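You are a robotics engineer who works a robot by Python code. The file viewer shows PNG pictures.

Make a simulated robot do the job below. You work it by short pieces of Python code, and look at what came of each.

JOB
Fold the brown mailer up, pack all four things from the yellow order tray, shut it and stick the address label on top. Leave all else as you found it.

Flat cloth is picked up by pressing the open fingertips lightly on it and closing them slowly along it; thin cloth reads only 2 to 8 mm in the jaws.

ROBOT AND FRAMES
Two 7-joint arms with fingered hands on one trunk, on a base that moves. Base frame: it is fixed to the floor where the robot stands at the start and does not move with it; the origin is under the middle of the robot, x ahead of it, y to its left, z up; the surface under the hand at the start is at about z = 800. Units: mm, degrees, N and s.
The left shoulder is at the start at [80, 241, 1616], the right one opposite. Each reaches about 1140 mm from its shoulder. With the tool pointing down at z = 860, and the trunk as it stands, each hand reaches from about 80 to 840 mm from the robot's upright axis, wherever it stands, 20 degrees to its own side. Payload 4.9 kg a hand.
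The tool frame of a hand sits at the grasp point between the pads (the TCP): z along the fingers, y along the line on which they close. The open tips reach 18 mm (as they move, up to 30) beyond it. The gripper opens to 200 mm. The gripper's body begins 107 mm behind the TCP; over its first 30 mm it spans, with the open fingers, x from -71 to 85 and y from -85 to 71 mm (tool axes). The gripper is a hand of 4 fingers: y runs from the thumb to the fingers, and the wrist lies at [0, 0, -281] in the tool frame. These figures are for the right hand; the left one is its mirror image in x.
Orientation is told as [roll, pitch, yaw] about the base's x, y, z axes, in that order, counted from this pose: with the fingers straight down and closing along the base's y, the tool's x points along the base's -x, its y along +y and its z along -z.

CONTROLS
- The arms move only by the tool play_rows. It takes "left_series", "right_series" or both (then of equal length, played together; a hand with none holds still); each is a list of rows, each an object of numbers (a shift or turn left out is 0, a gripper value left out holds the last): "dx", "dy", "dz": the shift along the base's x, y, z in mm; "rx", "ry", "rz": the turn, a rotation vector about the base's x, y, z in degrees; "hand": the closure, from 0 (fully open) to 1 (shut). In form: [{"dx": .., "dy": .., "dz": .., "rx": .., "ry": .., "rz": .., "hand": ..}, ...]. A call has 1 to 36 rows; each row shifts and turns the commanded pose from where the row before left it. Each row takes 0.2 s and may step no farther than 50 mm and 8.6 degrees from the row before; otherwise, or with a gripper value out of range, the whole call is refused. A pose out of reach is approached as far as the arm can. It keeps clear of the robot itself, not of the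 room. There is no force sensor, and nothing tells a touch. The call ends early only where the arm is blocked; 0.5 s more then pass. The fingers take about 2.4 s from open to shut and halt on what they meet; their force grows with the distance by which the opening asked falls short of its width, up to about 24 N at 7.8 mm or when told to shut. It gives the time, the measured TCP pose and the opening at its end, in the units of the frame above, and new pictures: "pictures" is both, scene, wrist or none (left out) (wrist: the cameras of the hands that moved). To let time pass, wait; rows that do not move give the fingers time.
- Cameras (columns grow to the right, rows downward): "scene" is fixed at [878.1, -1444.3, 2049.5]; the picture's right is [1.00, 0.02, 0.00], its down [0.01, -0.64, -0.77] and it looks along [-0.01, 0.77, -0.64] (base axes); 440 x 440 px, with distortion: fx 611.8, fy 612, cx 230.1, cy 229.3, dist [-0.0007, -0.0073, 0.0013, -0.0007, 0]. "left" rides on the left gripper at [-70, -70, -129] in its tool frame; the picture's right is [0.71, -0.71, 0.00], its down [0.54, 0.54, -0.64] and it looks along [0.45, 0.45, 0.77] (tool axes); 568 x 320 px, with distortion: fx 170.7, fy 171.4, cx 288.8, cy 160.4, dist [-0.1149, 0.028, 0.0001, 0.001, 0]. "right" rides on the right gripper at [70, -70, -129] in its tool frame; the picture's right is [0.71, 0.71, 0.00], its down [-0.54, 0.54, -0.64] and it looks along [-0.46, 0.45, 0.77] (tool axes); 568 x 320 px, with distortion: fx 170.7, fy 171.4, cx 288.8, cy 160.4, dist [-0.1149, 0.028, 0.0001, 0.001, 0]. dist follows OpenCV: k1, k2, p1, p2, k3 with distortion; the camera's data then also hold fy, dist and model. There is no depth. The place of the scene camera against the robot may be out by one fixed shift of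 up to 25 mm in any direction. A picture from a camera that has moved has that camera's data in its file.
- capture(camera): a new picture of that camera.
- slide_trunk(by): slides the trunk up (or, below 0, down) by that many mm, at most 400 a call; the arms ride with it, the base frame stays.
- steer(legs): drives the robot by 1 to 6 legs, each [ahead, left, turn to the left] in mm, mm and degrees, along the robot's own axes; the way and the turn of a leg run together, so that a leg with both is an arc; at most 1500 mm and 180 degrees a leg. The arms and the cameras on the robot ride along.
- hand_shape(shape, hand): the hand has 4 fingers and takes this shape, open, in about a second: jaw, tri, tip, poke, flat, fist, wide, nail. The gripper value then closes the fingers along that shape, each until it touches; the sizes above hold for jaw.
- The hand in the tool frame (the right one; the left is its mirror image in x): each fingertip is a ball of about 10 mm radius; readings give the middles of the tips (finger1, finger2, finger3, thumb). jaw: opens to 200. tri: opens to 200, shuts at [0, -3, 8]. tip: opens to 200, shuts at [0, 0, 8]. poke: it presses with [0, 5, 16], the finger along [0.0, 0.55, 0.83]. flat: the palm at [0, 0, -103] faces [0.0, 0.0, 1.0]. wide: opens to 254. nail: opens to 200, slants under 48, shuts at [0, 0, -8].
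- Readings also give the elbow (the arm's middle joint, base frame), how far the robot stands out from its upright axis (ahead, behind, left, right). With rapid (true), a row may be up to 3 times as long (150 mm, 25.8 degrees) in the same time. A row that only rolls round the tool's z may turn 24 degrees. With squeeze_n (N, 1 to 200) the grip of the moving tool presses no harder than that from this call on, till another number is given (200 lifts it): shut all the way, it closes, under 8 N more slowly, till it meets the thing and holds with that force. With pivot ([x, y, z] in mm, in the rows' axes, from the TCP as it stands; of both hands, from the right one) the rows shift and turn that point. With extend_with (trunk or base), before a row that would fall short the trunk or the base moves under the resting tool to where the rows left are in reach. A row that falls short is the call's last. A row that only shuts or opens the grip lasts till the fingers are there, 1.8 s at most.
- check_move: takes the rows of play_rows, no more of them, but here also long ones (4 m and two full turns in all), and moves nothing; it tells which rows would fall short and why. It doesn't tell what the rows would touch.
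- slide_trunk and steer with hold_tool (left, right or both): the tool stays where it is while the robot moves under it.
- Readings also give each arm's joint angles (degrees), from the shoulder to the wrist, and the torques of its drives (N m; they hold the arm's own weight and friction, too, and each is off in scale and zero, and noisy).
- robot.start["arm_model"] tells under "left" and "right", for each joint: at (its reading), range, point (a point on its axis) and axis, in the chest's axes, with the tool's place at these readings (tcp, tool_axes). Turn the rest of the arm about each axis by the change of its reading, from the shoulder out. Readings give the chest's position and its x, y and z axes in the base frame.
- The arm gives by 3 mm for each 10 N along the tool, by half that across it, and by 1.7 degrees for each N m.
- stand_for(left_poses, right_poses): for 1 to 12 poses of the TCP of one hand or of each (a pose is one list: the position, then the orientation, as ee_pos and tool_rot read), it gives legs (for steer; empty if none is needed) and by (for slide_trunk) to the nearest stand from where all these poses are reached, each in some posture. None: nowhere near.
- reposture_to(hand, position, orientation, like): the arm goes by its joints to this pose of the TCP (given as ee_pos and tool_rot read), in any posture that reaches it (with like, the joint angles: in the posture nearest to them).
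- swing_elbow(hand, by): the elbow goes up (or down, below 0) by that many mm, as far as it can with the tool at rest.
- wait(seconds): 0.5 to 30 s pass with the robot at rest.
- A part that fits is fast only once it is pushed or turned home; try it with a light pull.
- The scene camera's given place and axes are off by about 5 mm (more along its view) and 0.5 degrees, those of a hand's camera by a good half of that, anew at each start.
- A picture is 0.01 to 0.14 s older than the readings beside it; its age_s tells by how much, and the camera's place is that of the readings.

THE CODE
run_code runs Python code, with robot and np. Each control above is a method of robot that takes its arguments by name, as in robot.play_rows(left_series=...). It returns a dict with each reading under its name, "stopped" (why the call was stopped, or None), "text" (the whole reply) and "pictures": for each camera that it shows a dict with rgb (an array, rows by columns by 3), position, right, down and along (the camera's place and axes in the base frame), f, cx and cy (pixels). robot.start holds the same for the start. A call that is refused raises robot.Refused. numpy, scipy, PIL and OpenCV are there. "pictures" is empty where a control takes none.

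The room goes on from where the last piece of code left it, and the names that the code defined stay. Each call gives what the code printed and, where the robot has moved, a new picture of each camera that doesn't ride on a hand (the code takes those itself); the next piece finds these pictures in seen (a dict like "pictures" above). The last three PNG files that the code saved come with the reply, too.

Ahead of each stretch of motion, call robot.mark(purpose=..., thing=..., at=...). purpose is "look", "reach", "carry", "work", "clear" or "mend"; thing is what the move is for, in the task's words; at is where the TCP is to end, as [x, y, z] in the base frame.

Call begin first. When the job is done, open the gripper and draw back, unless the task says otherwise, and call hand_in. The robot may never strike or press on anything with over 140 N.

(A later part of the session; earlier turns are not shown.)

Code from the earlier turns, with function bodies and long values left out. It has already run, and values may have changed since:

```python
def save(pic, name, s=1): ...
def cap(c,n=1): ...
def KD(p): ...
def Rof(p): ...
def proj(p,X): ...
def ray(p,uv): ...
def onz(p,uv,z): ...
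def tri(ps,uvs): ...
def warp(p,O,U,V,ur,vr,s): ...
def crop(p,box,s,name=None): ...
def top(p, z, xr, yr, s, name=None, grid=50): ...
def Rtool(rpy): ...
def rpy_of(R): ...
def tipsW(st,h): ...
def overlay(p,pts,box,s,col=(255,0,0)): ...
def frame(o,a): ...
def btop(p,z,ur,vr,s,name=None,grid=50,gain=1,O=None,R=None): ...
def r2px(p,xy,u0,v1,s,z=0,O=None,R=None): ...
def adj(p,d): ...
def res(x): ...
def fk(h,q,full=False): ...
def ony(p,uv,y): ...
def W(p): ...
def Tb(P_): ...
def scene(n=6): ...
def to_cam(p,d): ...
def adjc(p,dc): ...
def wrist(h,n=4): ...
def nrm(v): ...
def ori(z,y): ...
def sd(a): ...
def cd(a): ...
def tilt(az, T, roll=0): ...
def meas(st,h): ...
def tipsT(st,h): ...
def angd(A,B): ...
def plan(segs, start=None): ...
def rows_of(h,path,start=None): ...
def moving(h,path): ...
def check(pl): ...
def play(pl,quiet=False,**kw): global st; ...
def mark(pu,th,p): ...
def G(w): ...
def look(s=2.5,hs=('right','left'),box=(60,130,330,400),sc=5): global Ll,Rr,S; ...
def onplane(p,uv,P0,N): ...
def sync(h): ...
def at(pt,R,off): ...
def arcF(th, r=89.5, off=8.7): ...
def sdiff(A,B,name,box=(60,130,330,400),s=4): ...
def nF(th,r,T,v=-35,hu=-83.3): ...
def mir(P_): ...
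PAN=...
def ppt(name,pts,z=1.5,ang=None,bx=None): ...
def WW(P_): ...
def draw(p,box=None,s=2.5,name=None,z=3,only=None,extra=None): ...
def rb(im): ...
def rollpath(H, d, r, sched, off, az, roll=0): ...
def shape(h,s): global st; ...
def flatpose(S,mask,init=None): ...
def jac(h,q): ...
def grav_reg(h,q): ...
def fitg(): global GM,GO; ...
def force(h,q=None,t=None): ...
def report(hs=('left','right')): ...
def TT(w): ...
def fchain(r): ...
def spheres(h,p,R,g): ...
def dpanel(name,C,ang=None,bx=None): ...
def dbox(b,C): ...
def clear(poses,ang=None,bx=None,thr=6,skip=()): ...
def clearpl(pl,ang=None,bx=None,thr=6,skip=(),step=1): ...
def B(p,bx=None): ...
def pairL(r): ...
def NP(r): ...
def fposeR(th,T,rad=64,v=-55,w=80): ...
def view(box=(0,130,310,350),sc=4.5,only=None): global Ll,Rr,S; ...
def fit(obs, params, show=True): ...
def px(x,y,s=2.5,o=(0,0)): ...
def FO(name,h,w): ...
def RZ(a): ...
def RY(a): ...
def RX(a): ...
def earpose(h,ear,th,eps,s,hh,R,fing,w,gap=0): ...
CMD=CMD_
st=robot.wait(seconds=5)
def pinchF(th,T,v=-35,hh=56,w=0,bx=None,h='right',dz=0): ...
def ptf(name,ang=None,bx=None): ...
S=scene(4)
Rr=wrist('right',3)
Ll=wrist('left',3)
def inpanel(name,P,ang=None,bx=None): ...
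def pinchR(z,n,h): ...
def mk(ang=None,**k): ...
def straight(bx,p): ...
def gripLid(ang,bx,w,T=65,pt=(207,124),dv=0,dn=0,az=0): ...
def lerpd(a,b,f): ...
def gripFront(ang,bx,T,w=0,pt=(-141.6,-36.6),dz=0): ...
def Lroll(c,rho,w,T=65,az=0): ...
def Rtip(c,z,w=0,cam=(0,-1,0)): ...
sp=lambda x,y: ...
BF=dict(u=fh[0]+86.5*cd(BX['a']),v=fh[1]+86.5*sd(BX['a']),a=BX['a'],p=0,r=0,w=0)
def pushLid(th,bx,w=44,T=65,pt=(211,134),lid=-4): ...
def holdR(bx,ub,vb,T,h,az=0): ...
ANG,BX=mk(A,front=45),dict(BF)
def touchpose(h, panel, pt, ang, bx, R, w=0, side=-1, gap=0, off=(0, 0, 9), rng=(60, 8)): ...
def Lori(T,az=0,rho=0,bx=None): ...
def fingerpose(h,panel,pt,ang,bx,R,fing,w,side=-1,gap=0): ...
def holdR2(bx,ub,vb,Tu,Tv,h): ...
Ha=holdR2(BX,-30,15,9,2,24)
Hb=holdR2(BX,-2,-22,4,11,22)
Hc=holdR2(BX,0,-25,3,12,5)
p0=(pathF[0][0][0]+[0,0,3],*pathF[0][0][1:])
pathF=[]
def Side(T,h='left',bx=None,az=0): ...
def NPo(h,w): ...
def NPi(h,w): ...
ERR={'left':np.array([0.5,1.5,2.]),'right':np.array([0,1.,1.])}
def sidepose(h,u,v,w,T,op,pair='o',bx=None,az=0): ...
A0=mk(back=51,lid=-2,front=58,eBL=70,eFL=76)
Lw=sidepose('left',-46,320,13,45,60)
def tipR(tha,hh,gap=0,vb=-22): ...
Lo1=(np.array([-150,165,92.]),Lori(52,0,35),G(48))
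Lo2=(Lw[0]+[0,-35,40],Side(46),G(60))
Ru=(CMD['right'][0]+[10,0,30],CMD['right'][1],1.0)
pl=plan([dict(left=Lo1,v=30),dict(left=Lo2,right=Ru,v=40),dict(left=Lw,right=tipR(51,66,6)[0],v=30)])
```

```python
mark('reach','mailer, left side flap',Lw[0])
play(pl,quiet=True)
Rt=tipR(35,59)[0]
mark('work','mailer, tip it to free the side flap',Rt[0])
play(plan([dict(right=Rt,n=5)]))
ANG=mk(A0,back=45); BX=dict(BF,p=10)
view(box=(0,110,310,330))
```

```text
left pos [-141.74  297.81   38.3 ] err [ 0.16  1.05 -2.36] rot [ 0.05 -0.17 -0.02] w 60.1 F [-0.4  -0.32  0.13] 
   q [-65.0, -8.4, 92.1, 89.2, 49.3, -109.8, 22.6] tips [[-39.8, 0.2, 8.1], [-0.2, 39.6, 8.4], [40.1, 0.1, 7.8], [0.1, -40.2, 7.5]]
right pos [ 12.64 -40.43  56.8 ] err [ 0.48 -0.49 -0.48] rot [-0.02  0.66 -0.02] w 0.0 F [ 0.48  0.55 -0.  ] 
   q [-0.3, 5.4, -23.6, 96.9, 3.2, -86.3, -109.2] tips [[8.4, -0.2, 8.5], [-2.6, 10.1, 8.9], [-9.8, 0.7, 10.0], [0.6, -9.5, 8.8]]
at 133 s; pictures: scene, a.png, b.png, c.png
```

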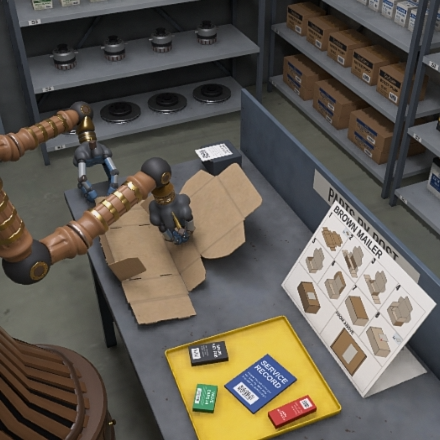

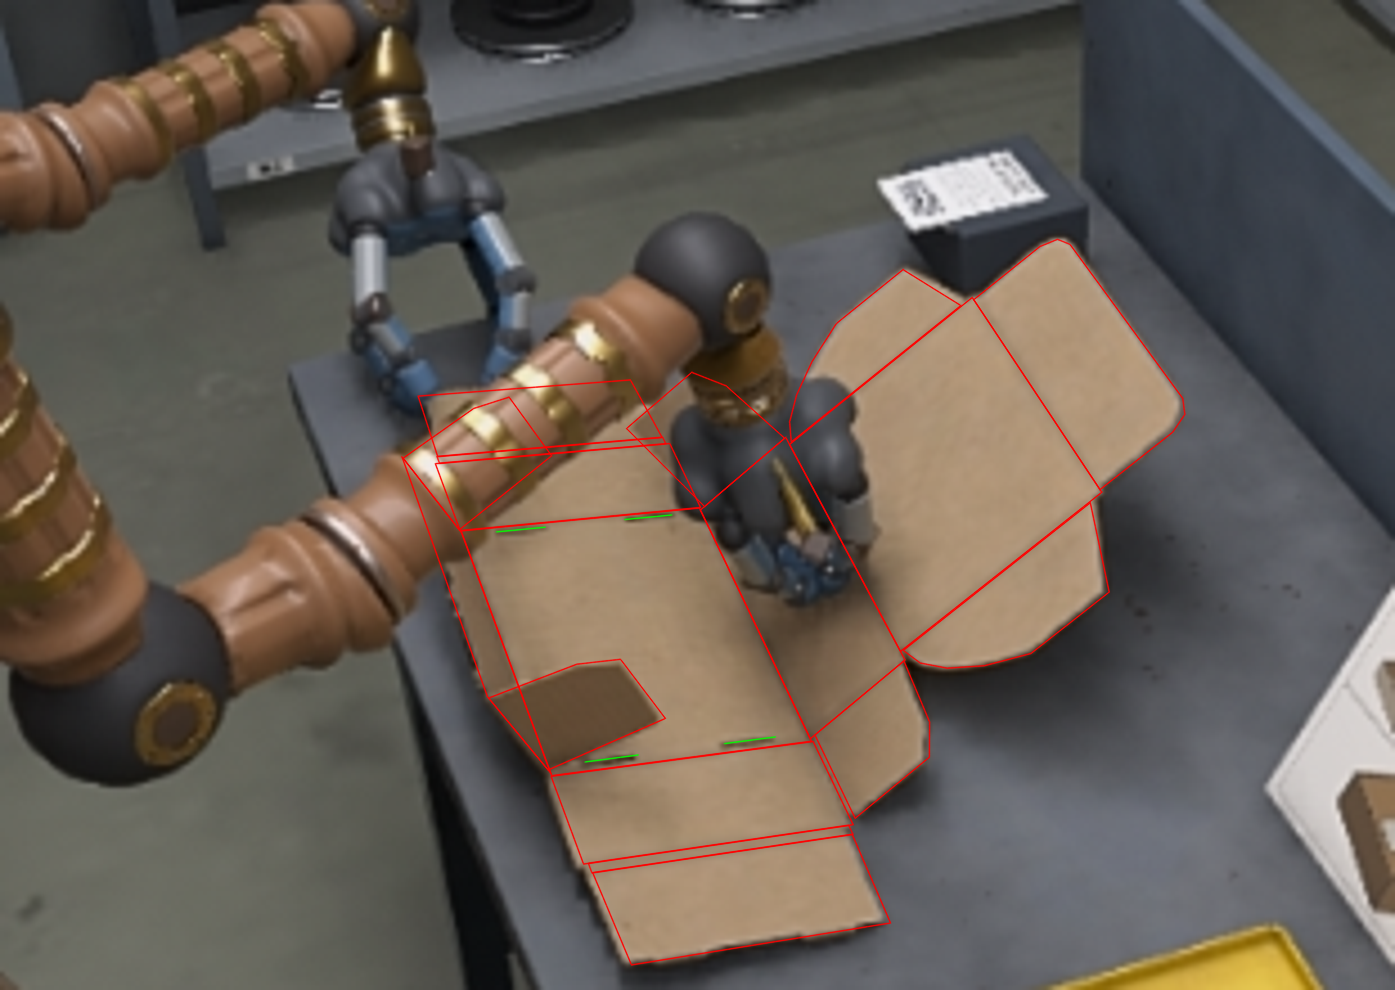

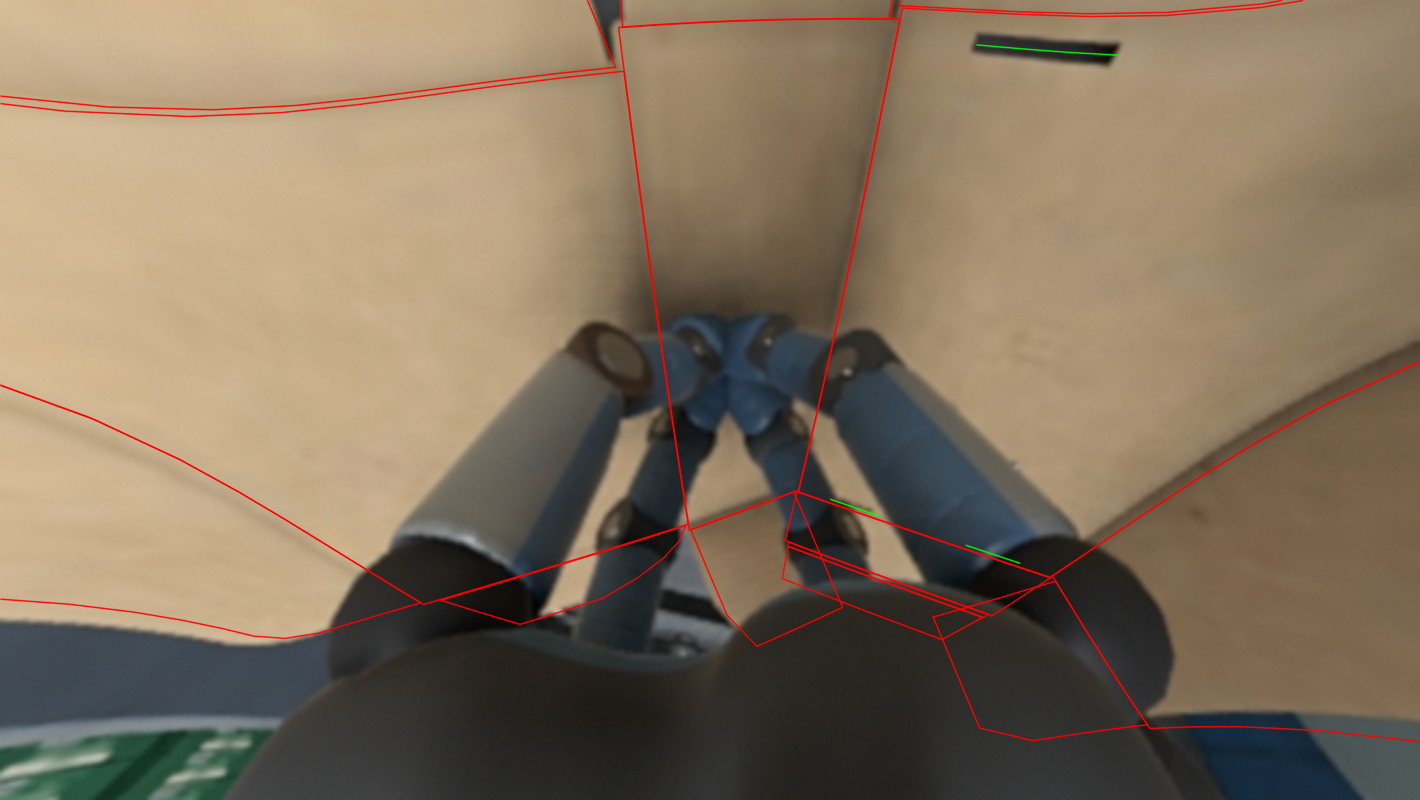

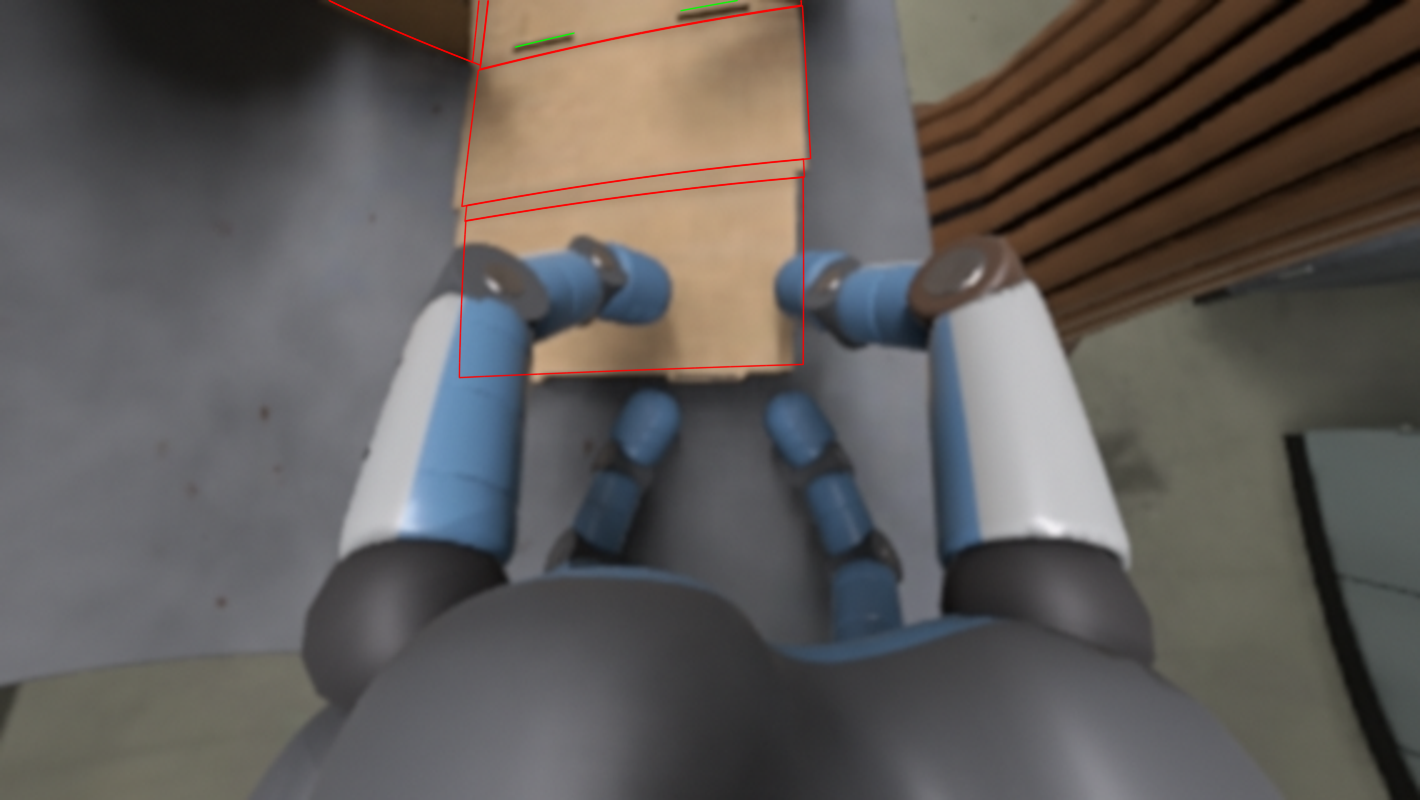

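```python
Rt=tipR(32,58)[0]
Li=sidepose('left',-50,305,13,45,60,bx=BF); Li2=sidepose('left',-48,282,13,45,60,bx=BF)
mark('reach','mailer, under the left side flap',Li2[0])
play(plan([dict(right=Rt,n=1),dict(left=Li,n=2),dict(left=Li2,n=2)]))
BX=dict(BF,p=12); ANG=mk(A0,back=44)
view(box=(0,110,310,330))
def pitchfor(h,th,ph,op,e=9,u=0,bx=None,T0=70):
    # inner pair on the outer wall e mm from the spine; pitch the hand until the outer fingers touch the inner wall
    S_='L' if h=='left' else 'R'; s=1 if h=='left' else -1
    A=mk(A0,**{'o'+S_:th,'s'+S_:ph,'i'+S_:0}); b0=dict(u=0,v=0,a=0,p=0,r=0,w=0)
    c=ppt('o'+S_,[(u,s*(212.5-e))],1.5+12.5,A,b0)[0]
    for T in np.arange(T0,-60,-1.):
        R=Side(T,h,b0); p=at(c,R,NPi(h,op)); C,r,nm=spheres(h,p,R,G(op))
        Rp,tp=ptf('i'+S_,A,b0); loc=(C-tp)@Rp
        outer=np.array([n[:2] in (('f2','f3')) for n in nm])
        d=dpanel('i'+S_,C[outer],A,b0)-r[outer]
        if d.min()<=0.5: break
    return sidepose(h,c[0],c[1],c[2],T,op,'i',bx),A,T
for th,ph,T0 in ((27,0,45),(24,20,40),(20,45,20),(16,70,0),(14,90,-15)):
    p,A,T=pitchfor('left',th,ph,46,bx=BF,T0=T0); print(th,ph,T,p[0].round(0),clear({'left':p,'right':holdR2(BF,0,-28,3,16,14)},A,BF,thr=5,skip=('base',)))
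```

```text
left pos [-145.71  258.23   38.1 ] err [-0.1  -0.66 -2.56] rot [-0.02 -0.11 -0.07] w 60.3 F [-0.21 -0.84 -0.59] 
   q [-54.0, -11.9, 73.7, 92.4, 54.2, -104.4, 28.4] tips [[-39.8, 0.2, 8.1], [-0.2, 39.6, 8.4], [40.1, 0.1, 7.8], [0.1, -40.2, 7.5]]
right pos [ 21.51 -40.71  44.9 ] err [-0.07 -0.35 -0.01] rot [ 0.05  0.59 -0.02] w 0.0 F [-0.09 -0.53  0.71] 
   q [-0.3, 6.4, -23.5, 94.1, 3.7, -84.4, -109.4] tips [[8.4, -0.2, 8.5], [-2.6, 10.1, 8.9], [-9.8, 0.7, 10.0], [-0.2, -10.1, 9.3]]
27 0 31.0 [-100.  203.   42.] ['l:f1tip-oL 2', 'l:f1tip-sL 3', 'l:f20-iL 0', 'r:f1tip-table 1']
24 20 12.0 [-100.  206.   47.] ['l:f1tip-oL 2', 'l:thtip-sL 3', 'l:f30-iL 1', 'r:f1tip-table 1']
20 45 -14.0 [-100.  205.   53.] ['l:th0-eFL -8', 'l:f11-eBL -10', 'l:f1tip-oL 2', 'l:thtip-sL 3', 'l:f21-iL 1', 'r:f1tip-table 1']
16 70 -38.0 [-100.  200.   56.] ['l:th0-eFL -9', 'l:f11-eBL -9', 'l:thtip-oL 2', 'l:thtip-sL -0', 'l:thtip-iL -1', 'r:f1tip-table 1']
14 90 -59.0 [-101.  193.   57.] ['l:th0-eFL -8', 'l:f11-eBL -10', 'l:f1tip-oL 2', 'l:f1tip-sL -3', 'l:f1tip-iL -5', 'r:f1tip-table 1', 'LR wrist-wrist -51']
at 135 s; pictures: scene, a.png, b.png, c.png
```

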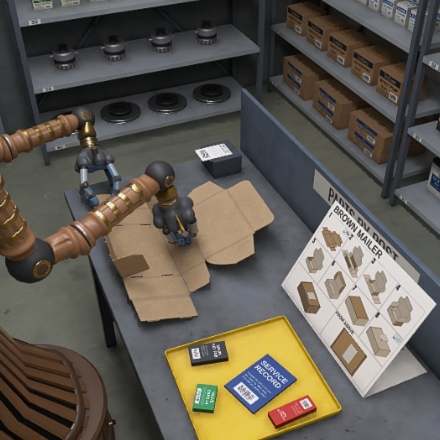

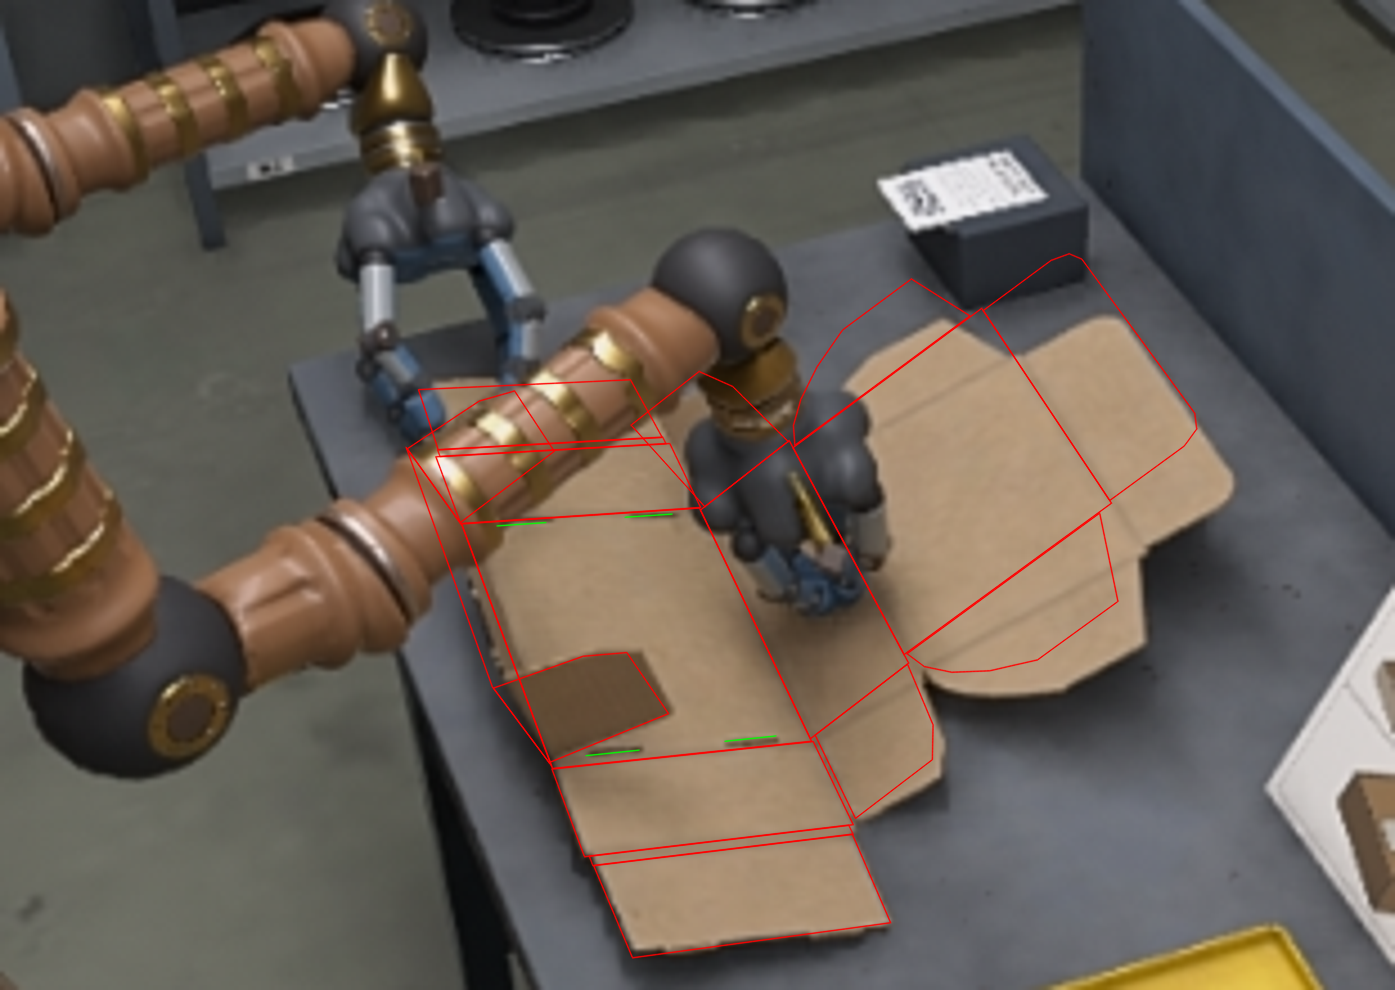

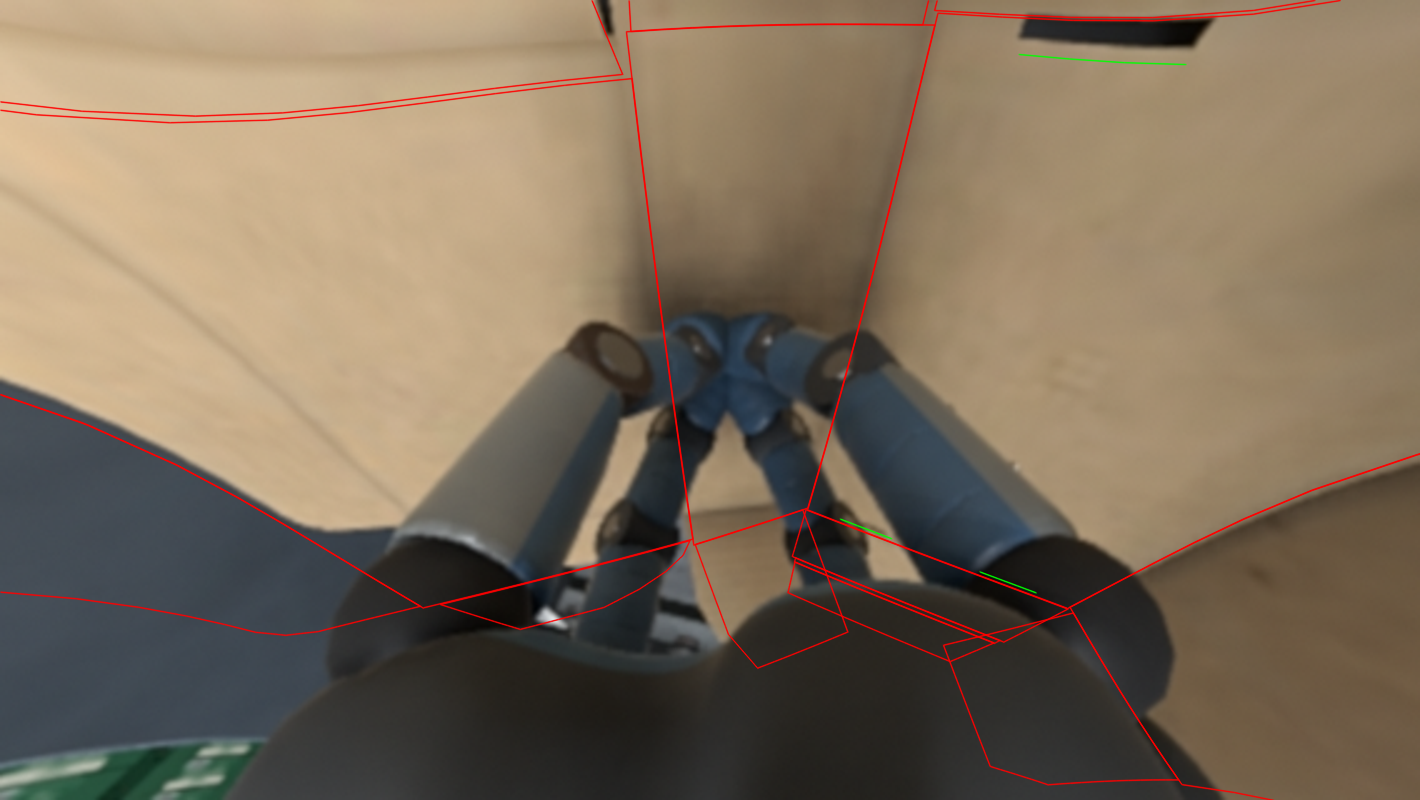

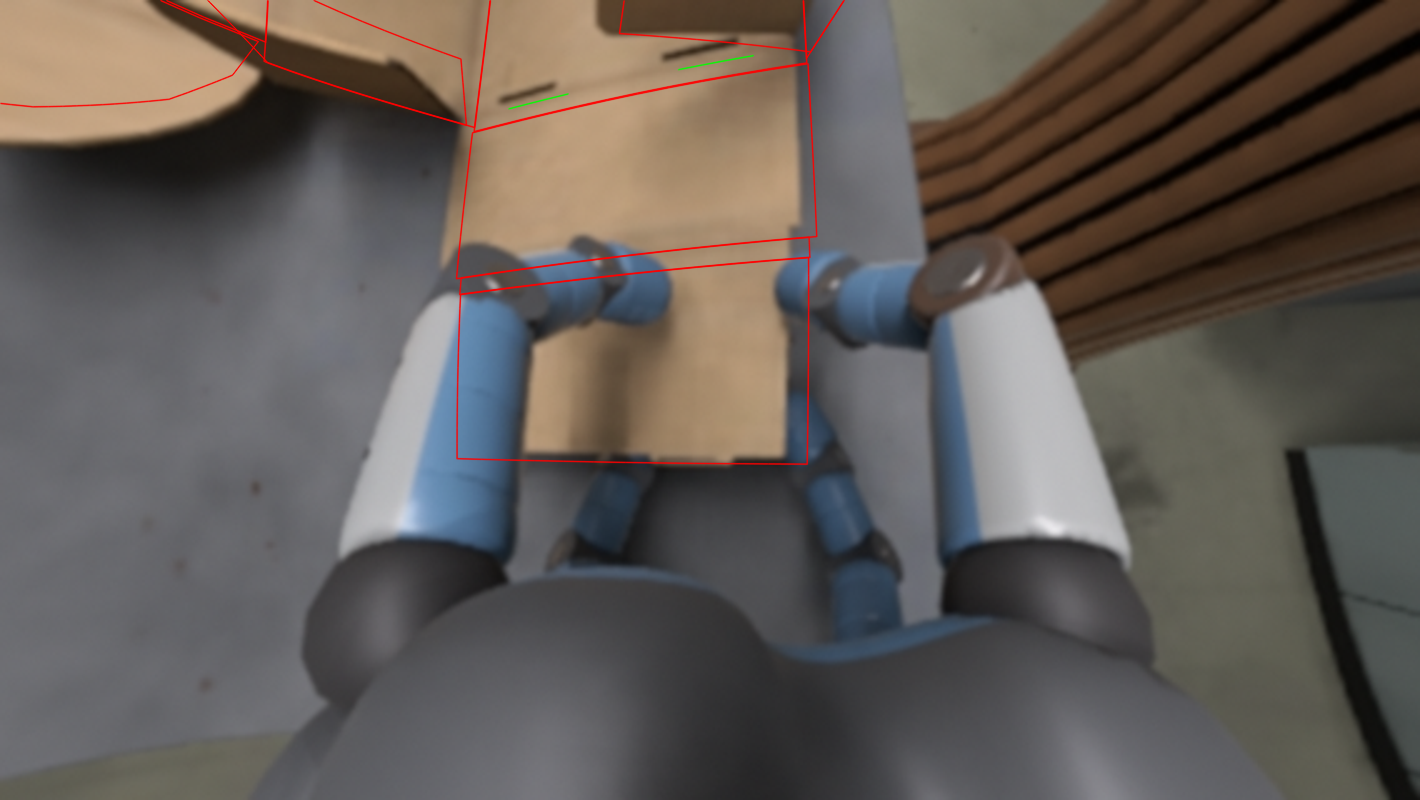

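```python
BF2=dict(BF); BF2['u']+=2
Hc=holdR2(BF2,0,-28,3,16,5)
Ra=(np.array([-15,-41,78.]),CMD['right'][1],1.0); Rb=holdR2(BF2,15,-27,6,14,52); Rc=holdR2(BF2,0,-28,3,16,24)
La=sidepose('left',-25,282,19,45,56,bx=BF2)
mark('work','mailer, hold the base again',Hc[0])
play(plan([dict(right=Ra,v=25),dict(right=Rb,v=45),dict(right=Rc,left=La,v=15),dict(right=Hc,n=3)]))
ANG=mk(A0,oL=10); BX=dict(BF2)
view(box=(0,110,310,330))
```

```text
left pos [-122.07  256.86   44.3 ] err [-1.48 -1.99 -1.36] rot [-0.01 -0.25 -0.02] w 56.7 F [-0.53 -0.36  0.49] 
   q [-69.7, -12.8, 86.5, 90.0, 56.1, -102.7, 30.5] tips [[-36.2, 0.4, 7.9], [0.2, 37.7, 8.2], [38.0, 0.3, 8.2], [0.8, -38.3, 8.3]]
right pos [-109.95  -41.59   24.1 ] err [ 0.12 -0.5  10.46] rot [ 0.01 -0.02 -0.09] w 0.0 F [  2.11   1.59 -26.73] 
   q [2.3, -6.1, -20.2, 103.8, 12.0, -89.7, -114.6] tips [[7.7, 1.0, 7.8], [-1.9, 11.2, 10.0], [-8.1, 2.0, 10.7], [0.5, -7.5, 8.2]]
at 138 s; pictures: scene, a.png, b.png, c.png
```

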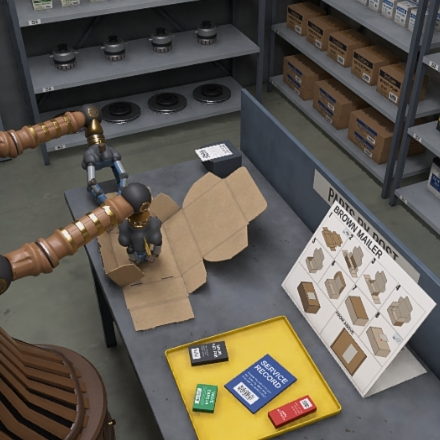

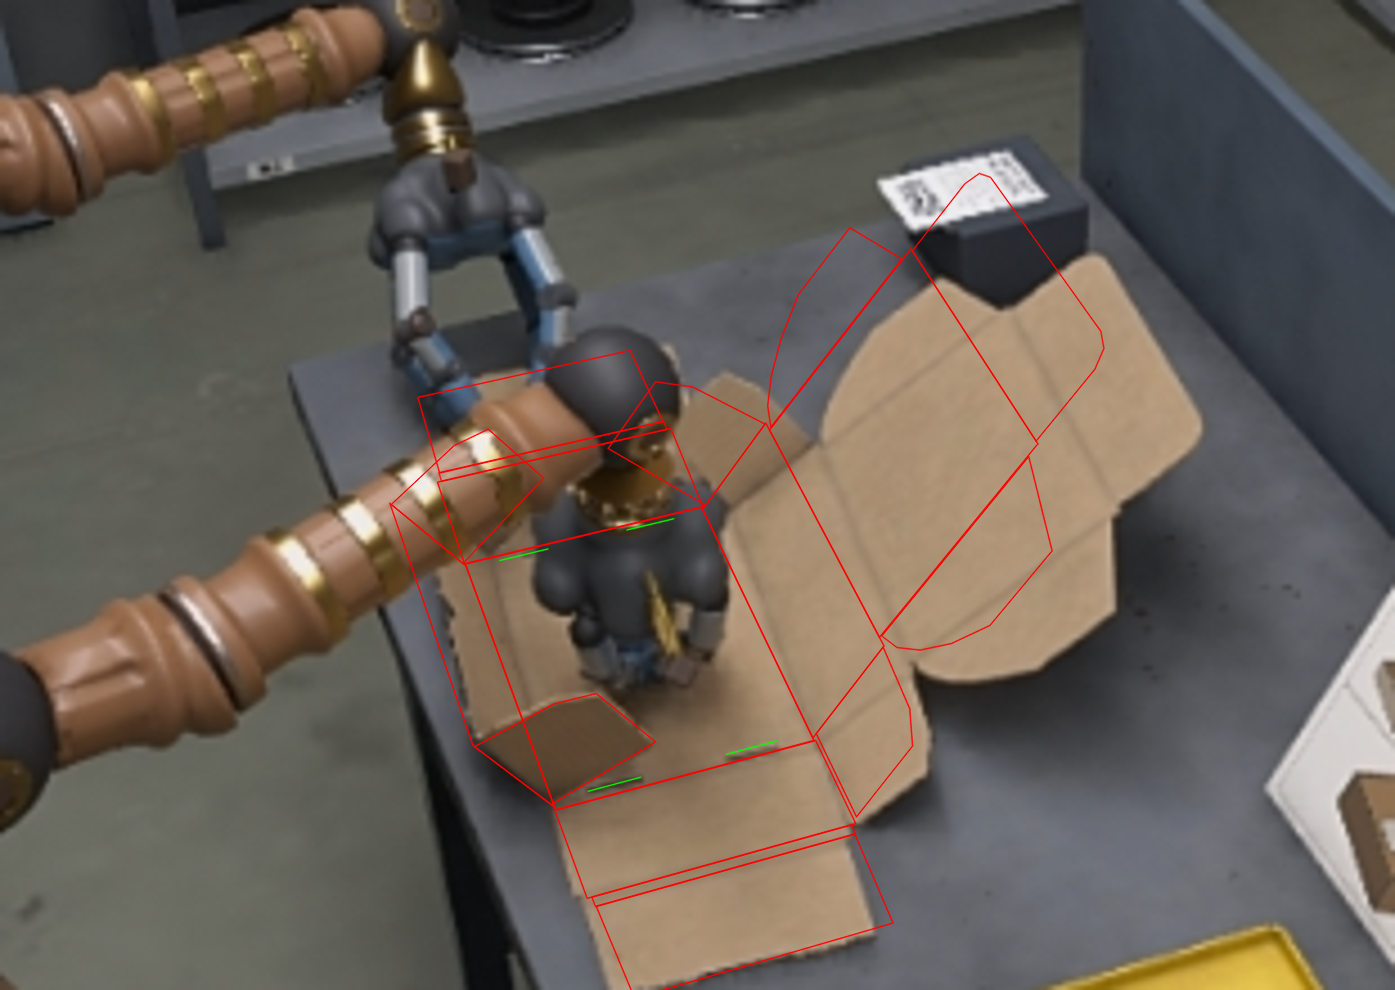

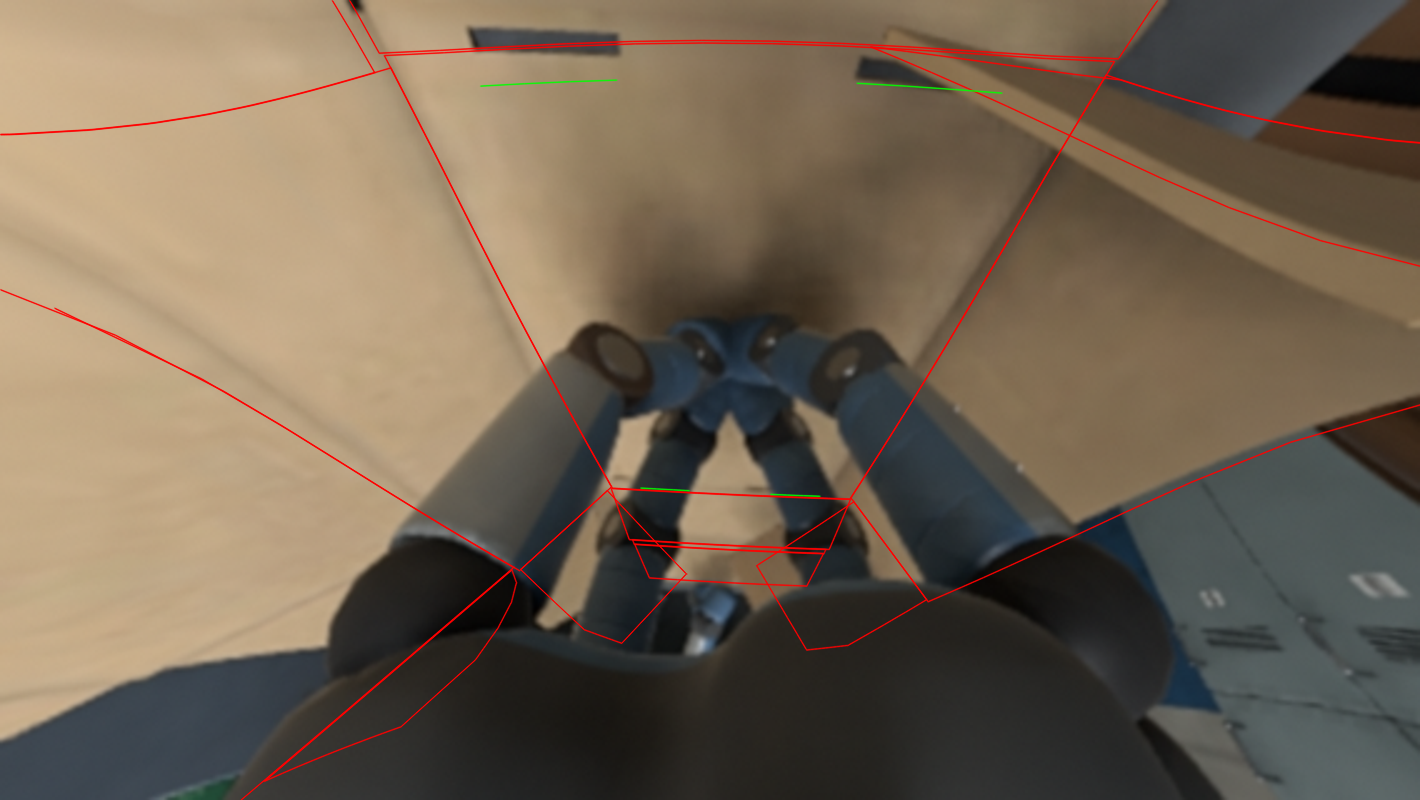

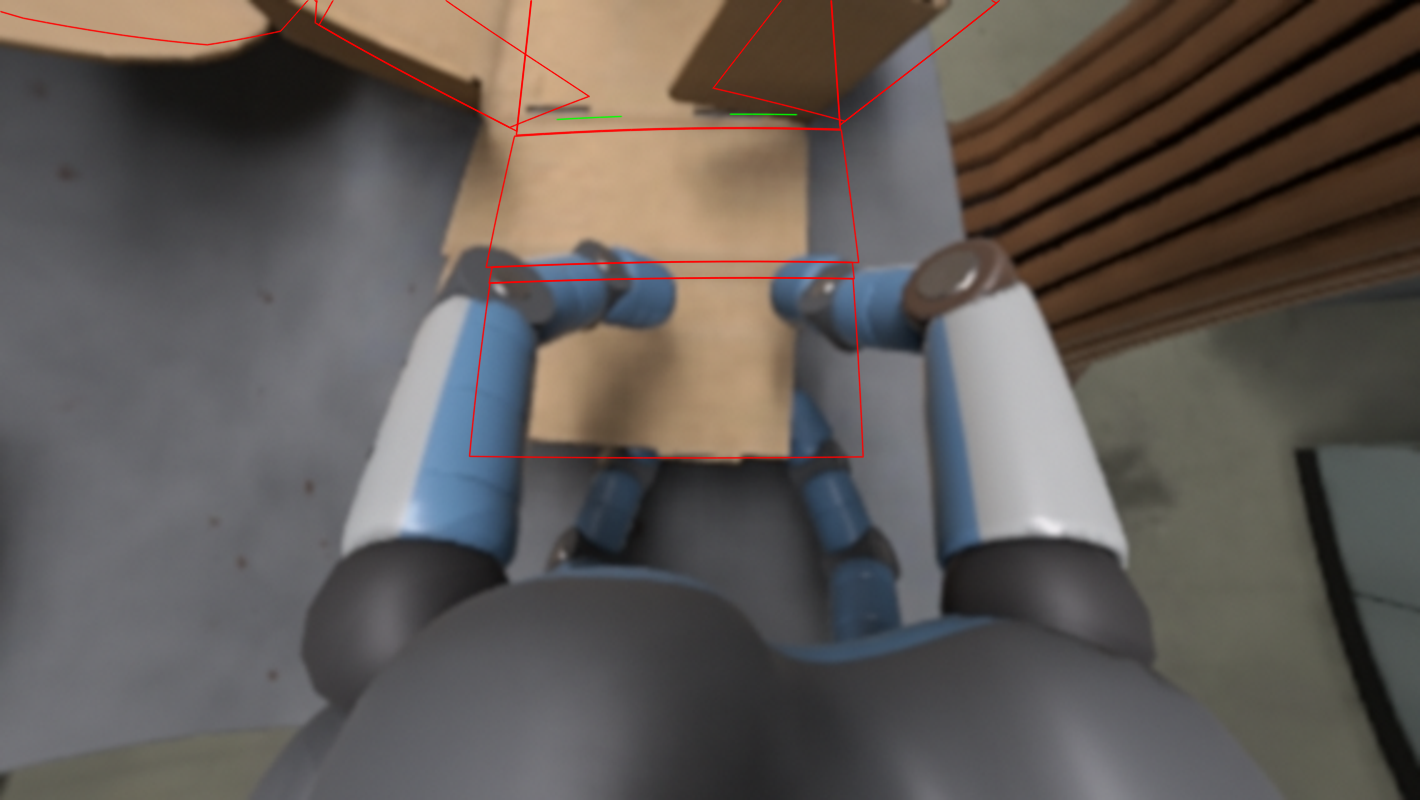

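```python
obs=[(S,'iR',(81,-301),sp(876,935)),(S,'base',(46,-124.5),sp(750,755)),(S,'dR',(305,-194),sp(1116,610)),(S,'dL',(305,194),sp(941,278)),(S,'lid',(168,122),sp(820,446)),(S,'lid',(168,-122),sp(912,662)),
(S,'eBL',(152,210),sp(724,372)),(S,'front',(-168.5,-128),sp(478,745)),(S,'eFR',(-152,-210),sp(596,694)),
(Rr,'base',(46,-124.5),px(546,42)),(Ll,'base',(46,124.5),px(558,108)),(Ll,'iL',(-81,301),px(789,457)),(Ll,'oL',(87,212.5),px(441,252)),(Ll,'eFL',(-90,210),px(670,97))]
ANG,BX=fit(obs,['u','v','a','back','lid','front','eBL','eFL','eFR','oL'])
BF=dict(BX); A0=mk(oL=0)
for i,p in enumerate(tipsT(st,'left')): print(i,inpanel('iL',p).round(1))
print(inpanel('base',tipsT(st,'right').mean(0)).round(1))
view(box=(0,110,310,330))
```

```text
{'u': np.float64(-100.4), 'v': np.float64(-16.5), 'a': np.float64(-6.6), 'back': np.float64(34.9), 'lid': np.float64(-1.1), 'front': np.float64(59.0), 'eBL': np.float64(67.4), 'eFL': np.float64(71.8), 'eFR': np.float64(80.1), 'oL': np.float64(9.6)} res [-0.7  0.2  0.  -0.5 -0.4 -0.5 -0.5  0.6  0.4  0.1 -0.1  0.  -0.2  0.4  0.4 -0.8  0.7  0.4  0.   0.1  0.1  1.9  0.6  0.9  0.   0.1  0.1 -0.1 -1.3
 -0.3  0.6  0.4 -0.1  1.   0.2 -0.1 -1.   0.7 -1.1  0.1 -0.3  0.3]
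0 [-25.7 254.4  37.1]
1 [-27.5 285.   -5.1]
2 [-80.5 281.5  -5. ]
3 [-79.  249.6  38.2]
[ -7.3 -22.1  15.7]
at 138 s; pictures: a.png, b.png, c.png
```

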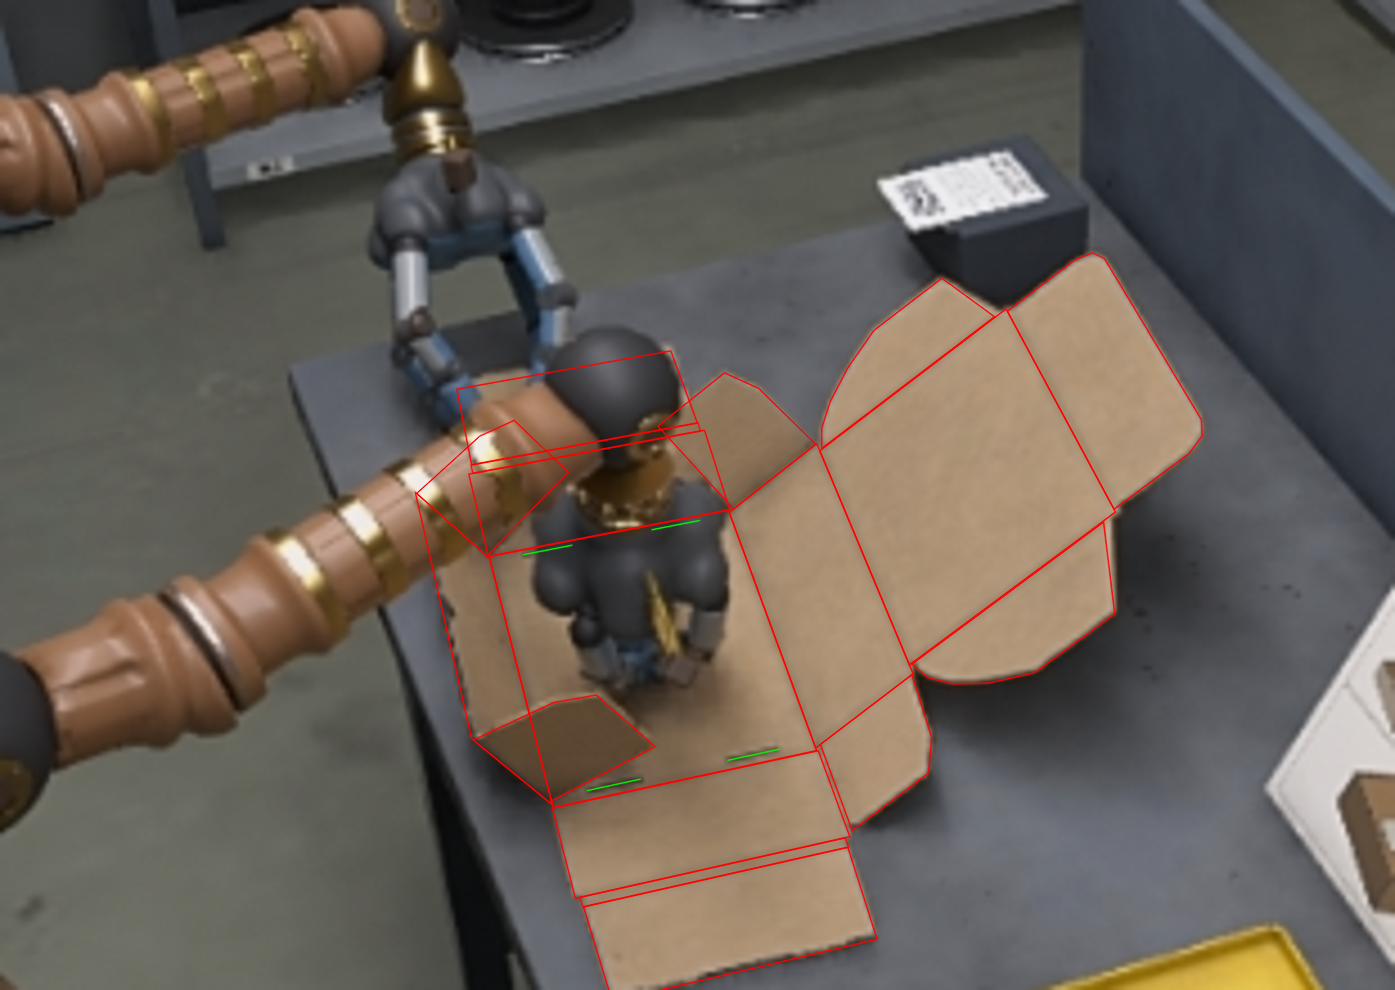

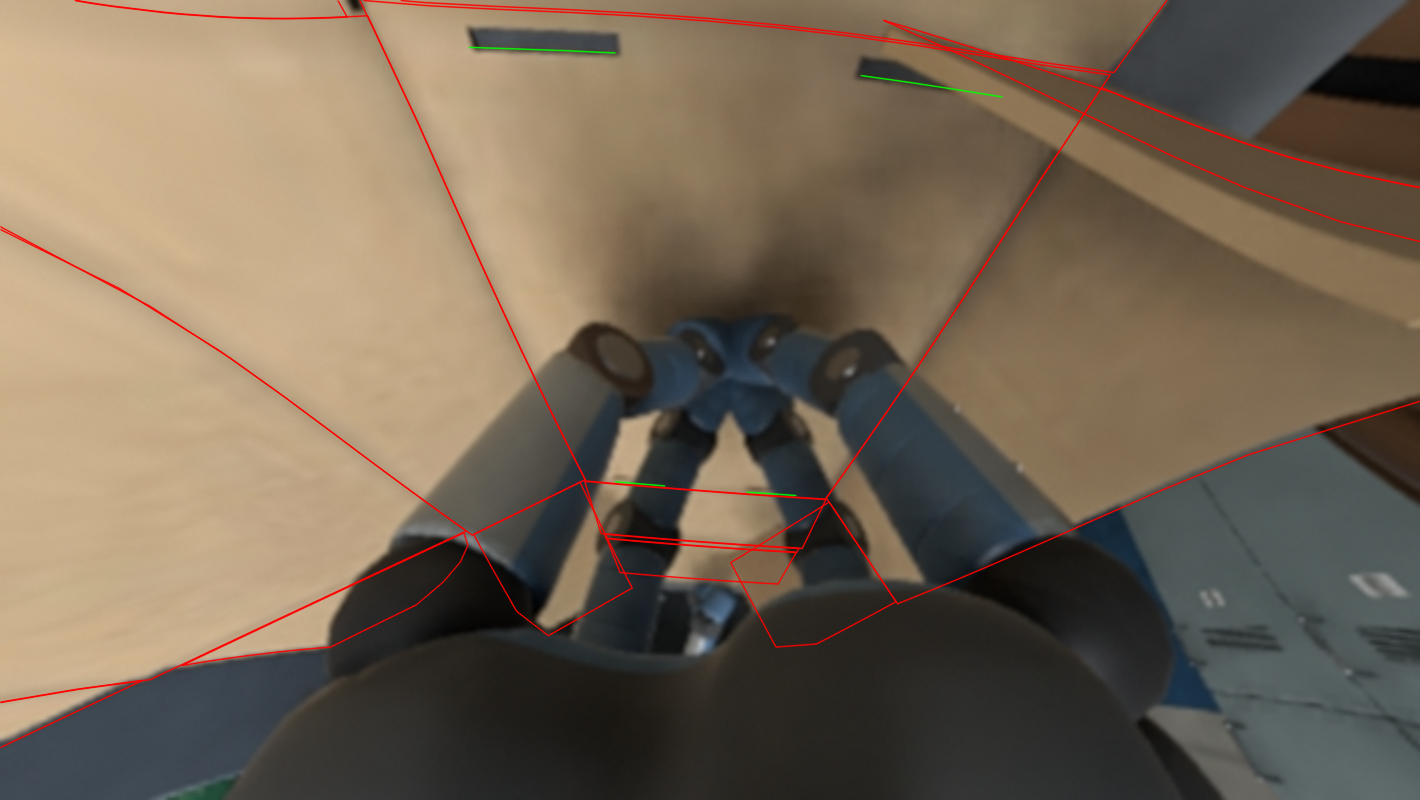

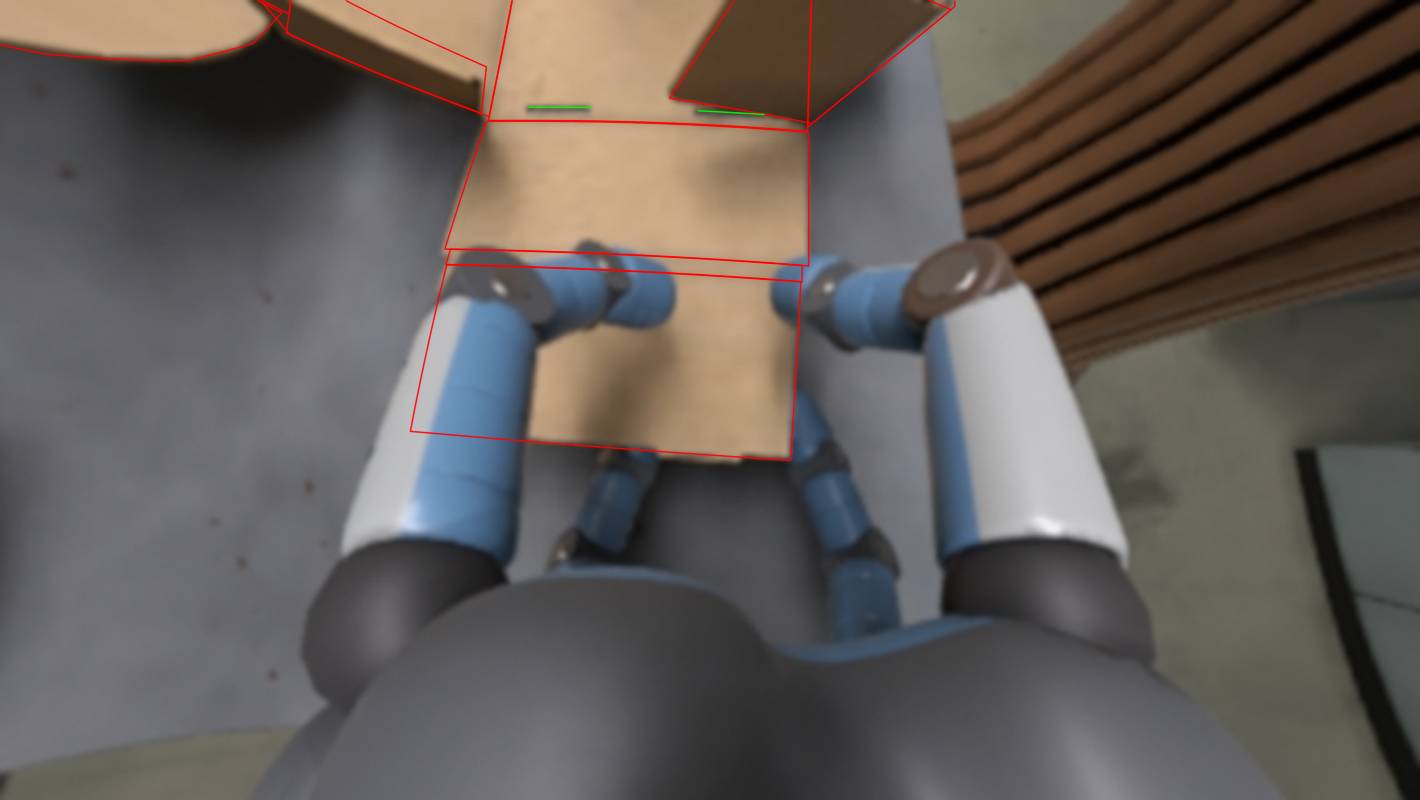

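```python
def flappose(h,th,rad,T,op,u=0,bx=None,off=12.5,ph=0):
    # outer pair on the underside of the side flap, rad mm from the base crease along the card
    S_='L' if h=='left' else 'R'; s=1 if h=='left' else -1
    A=mk(A0,**{'o'+S_:th,'s'+S_:ph,'i'+S_:0}); b0=dict(u=0,v=0,a=0,p=0,r=0,w=0)
    c=ppt(('o' if rad<=81.5 else 'i')+S_,[(u,s*(131+rad))],1.5-off,A,b0)[0]
    return sidepose(h,c[0],c[1],c[2],T,op,'o',bx),A
P=[]
P.append(flappose('left',15,135,45,52,-36,BF)); P.append(flappose('left',22,108,42,48,-16,BF))
for th,ph,T0 in ((25,0,45),(22,20,40),(17,42,20),(13,58,5),(11,70,-5)):
    p,A,T=pitchfor('left',th,ph,46,bx=BF,T0=T0); P.append((p,A)); print(T)
for p,A in P: print(p[0].round(0),clear({'left':p,'right':CMD['right']},A,BF,thr=4,skip=('base','table')),clear({'left':p},A,BF,thr=8,skip=tuple(PAN)))
pl=plan([dict(left=p,v=22) for p,A in P]); check(pl)
```

```text
33.0
14.0
-8.0
-21.0
-33.0
[-107.  240.   50.] ['l:f31-iL -1'] []
[-90. 209.  54.] ['l:f2tip-iL -1'] []
[-75. 199.  39.] ['l:f1tip-oL 2', 'l:f1tip-sL 3', 'l:f20-iL 0'] []
[-75. 202.  44.] ['l:f1tip-oL 2', 'l:f1tip-sL 3', 'l:f20-iL 1'] []
[-75. 202.  48.] ['l:th0-eFL -5', 'l:f11-eBL -0', 'l:f1tip-oL 2', 'l:f1tip-sL 3', 'l:f31-iL 0'] []
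[-75. 201.  48.] ['l:th0-eFL -10', 'l:f11-eBL -10', 'l:f1tip-oL 2', 'l:f1tip-sL 2', 'l:f21-iL 1'] []
[-75. 199.  49.] ['l:th0-eFL -10', 'l:f11-eBL -8', 'l:f1tip-oL 2', 'l:f1tip-sL -0', 'l:f1tip-iL -0'] []
left 16 rows: every row is in reach
left fingertips at the last pose, as now bent (base frame): [[579.0, 137.0, 826.0], [566.0, 179.0, 855.0], [515.0, 163.0, 855.0], [529.0, 120.0, 826.0]]
at 138 s; pictures: scene
```

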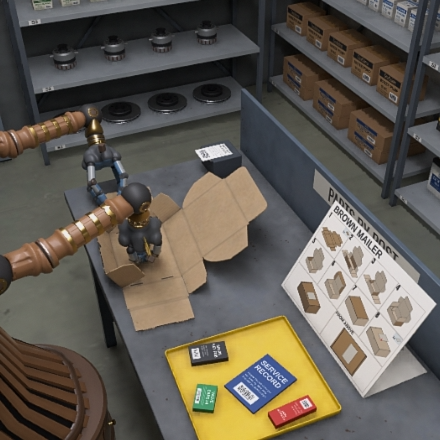

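```python
mark('work','mailer, left inner wall, crease at the spine',P[4][0][0])
play(plan([dict(left=p,v=22) for p,A in P[:5]]))
ANG=P[4][1]
view(box=(0,110,310,330))
```

```text
left pos [-76.21 201.53  45.5 ] err [-1.56 -0.69 -2.32] rot [-0.3  -0.02  0.11] w 47.7 F [ 0.22 -1.36 -1.65] 
   q [-94.1, -14.1, 73.9, 104.8, 6.2, -102.5, 60.3] tips [[-32.4, 0.7, 8.7], [0.0, 32.1, 8.0], [32.9, 0.0, 8.3], [-0.5, -32.9, 8.0]]
right pos [-109.77  -41.67   24.  ] err [ 0.31 -0.58 10.36] rot [ 0.08  0.04 -0.07] w 0.0 F [  2.61   1.45 -27.64] 
   q [2.3, -6.0, -20.2, 103.7, 12.0, -89.7, -114.6] tips [[7.7, 1.0, 7.8], [-1.9, 11.2, 10.0], [-10.2, 2.0, 10.1], [0.5, -7.5, 8.2]]
at 141 s; pictures: scene, a.png, b.png, c.png
```

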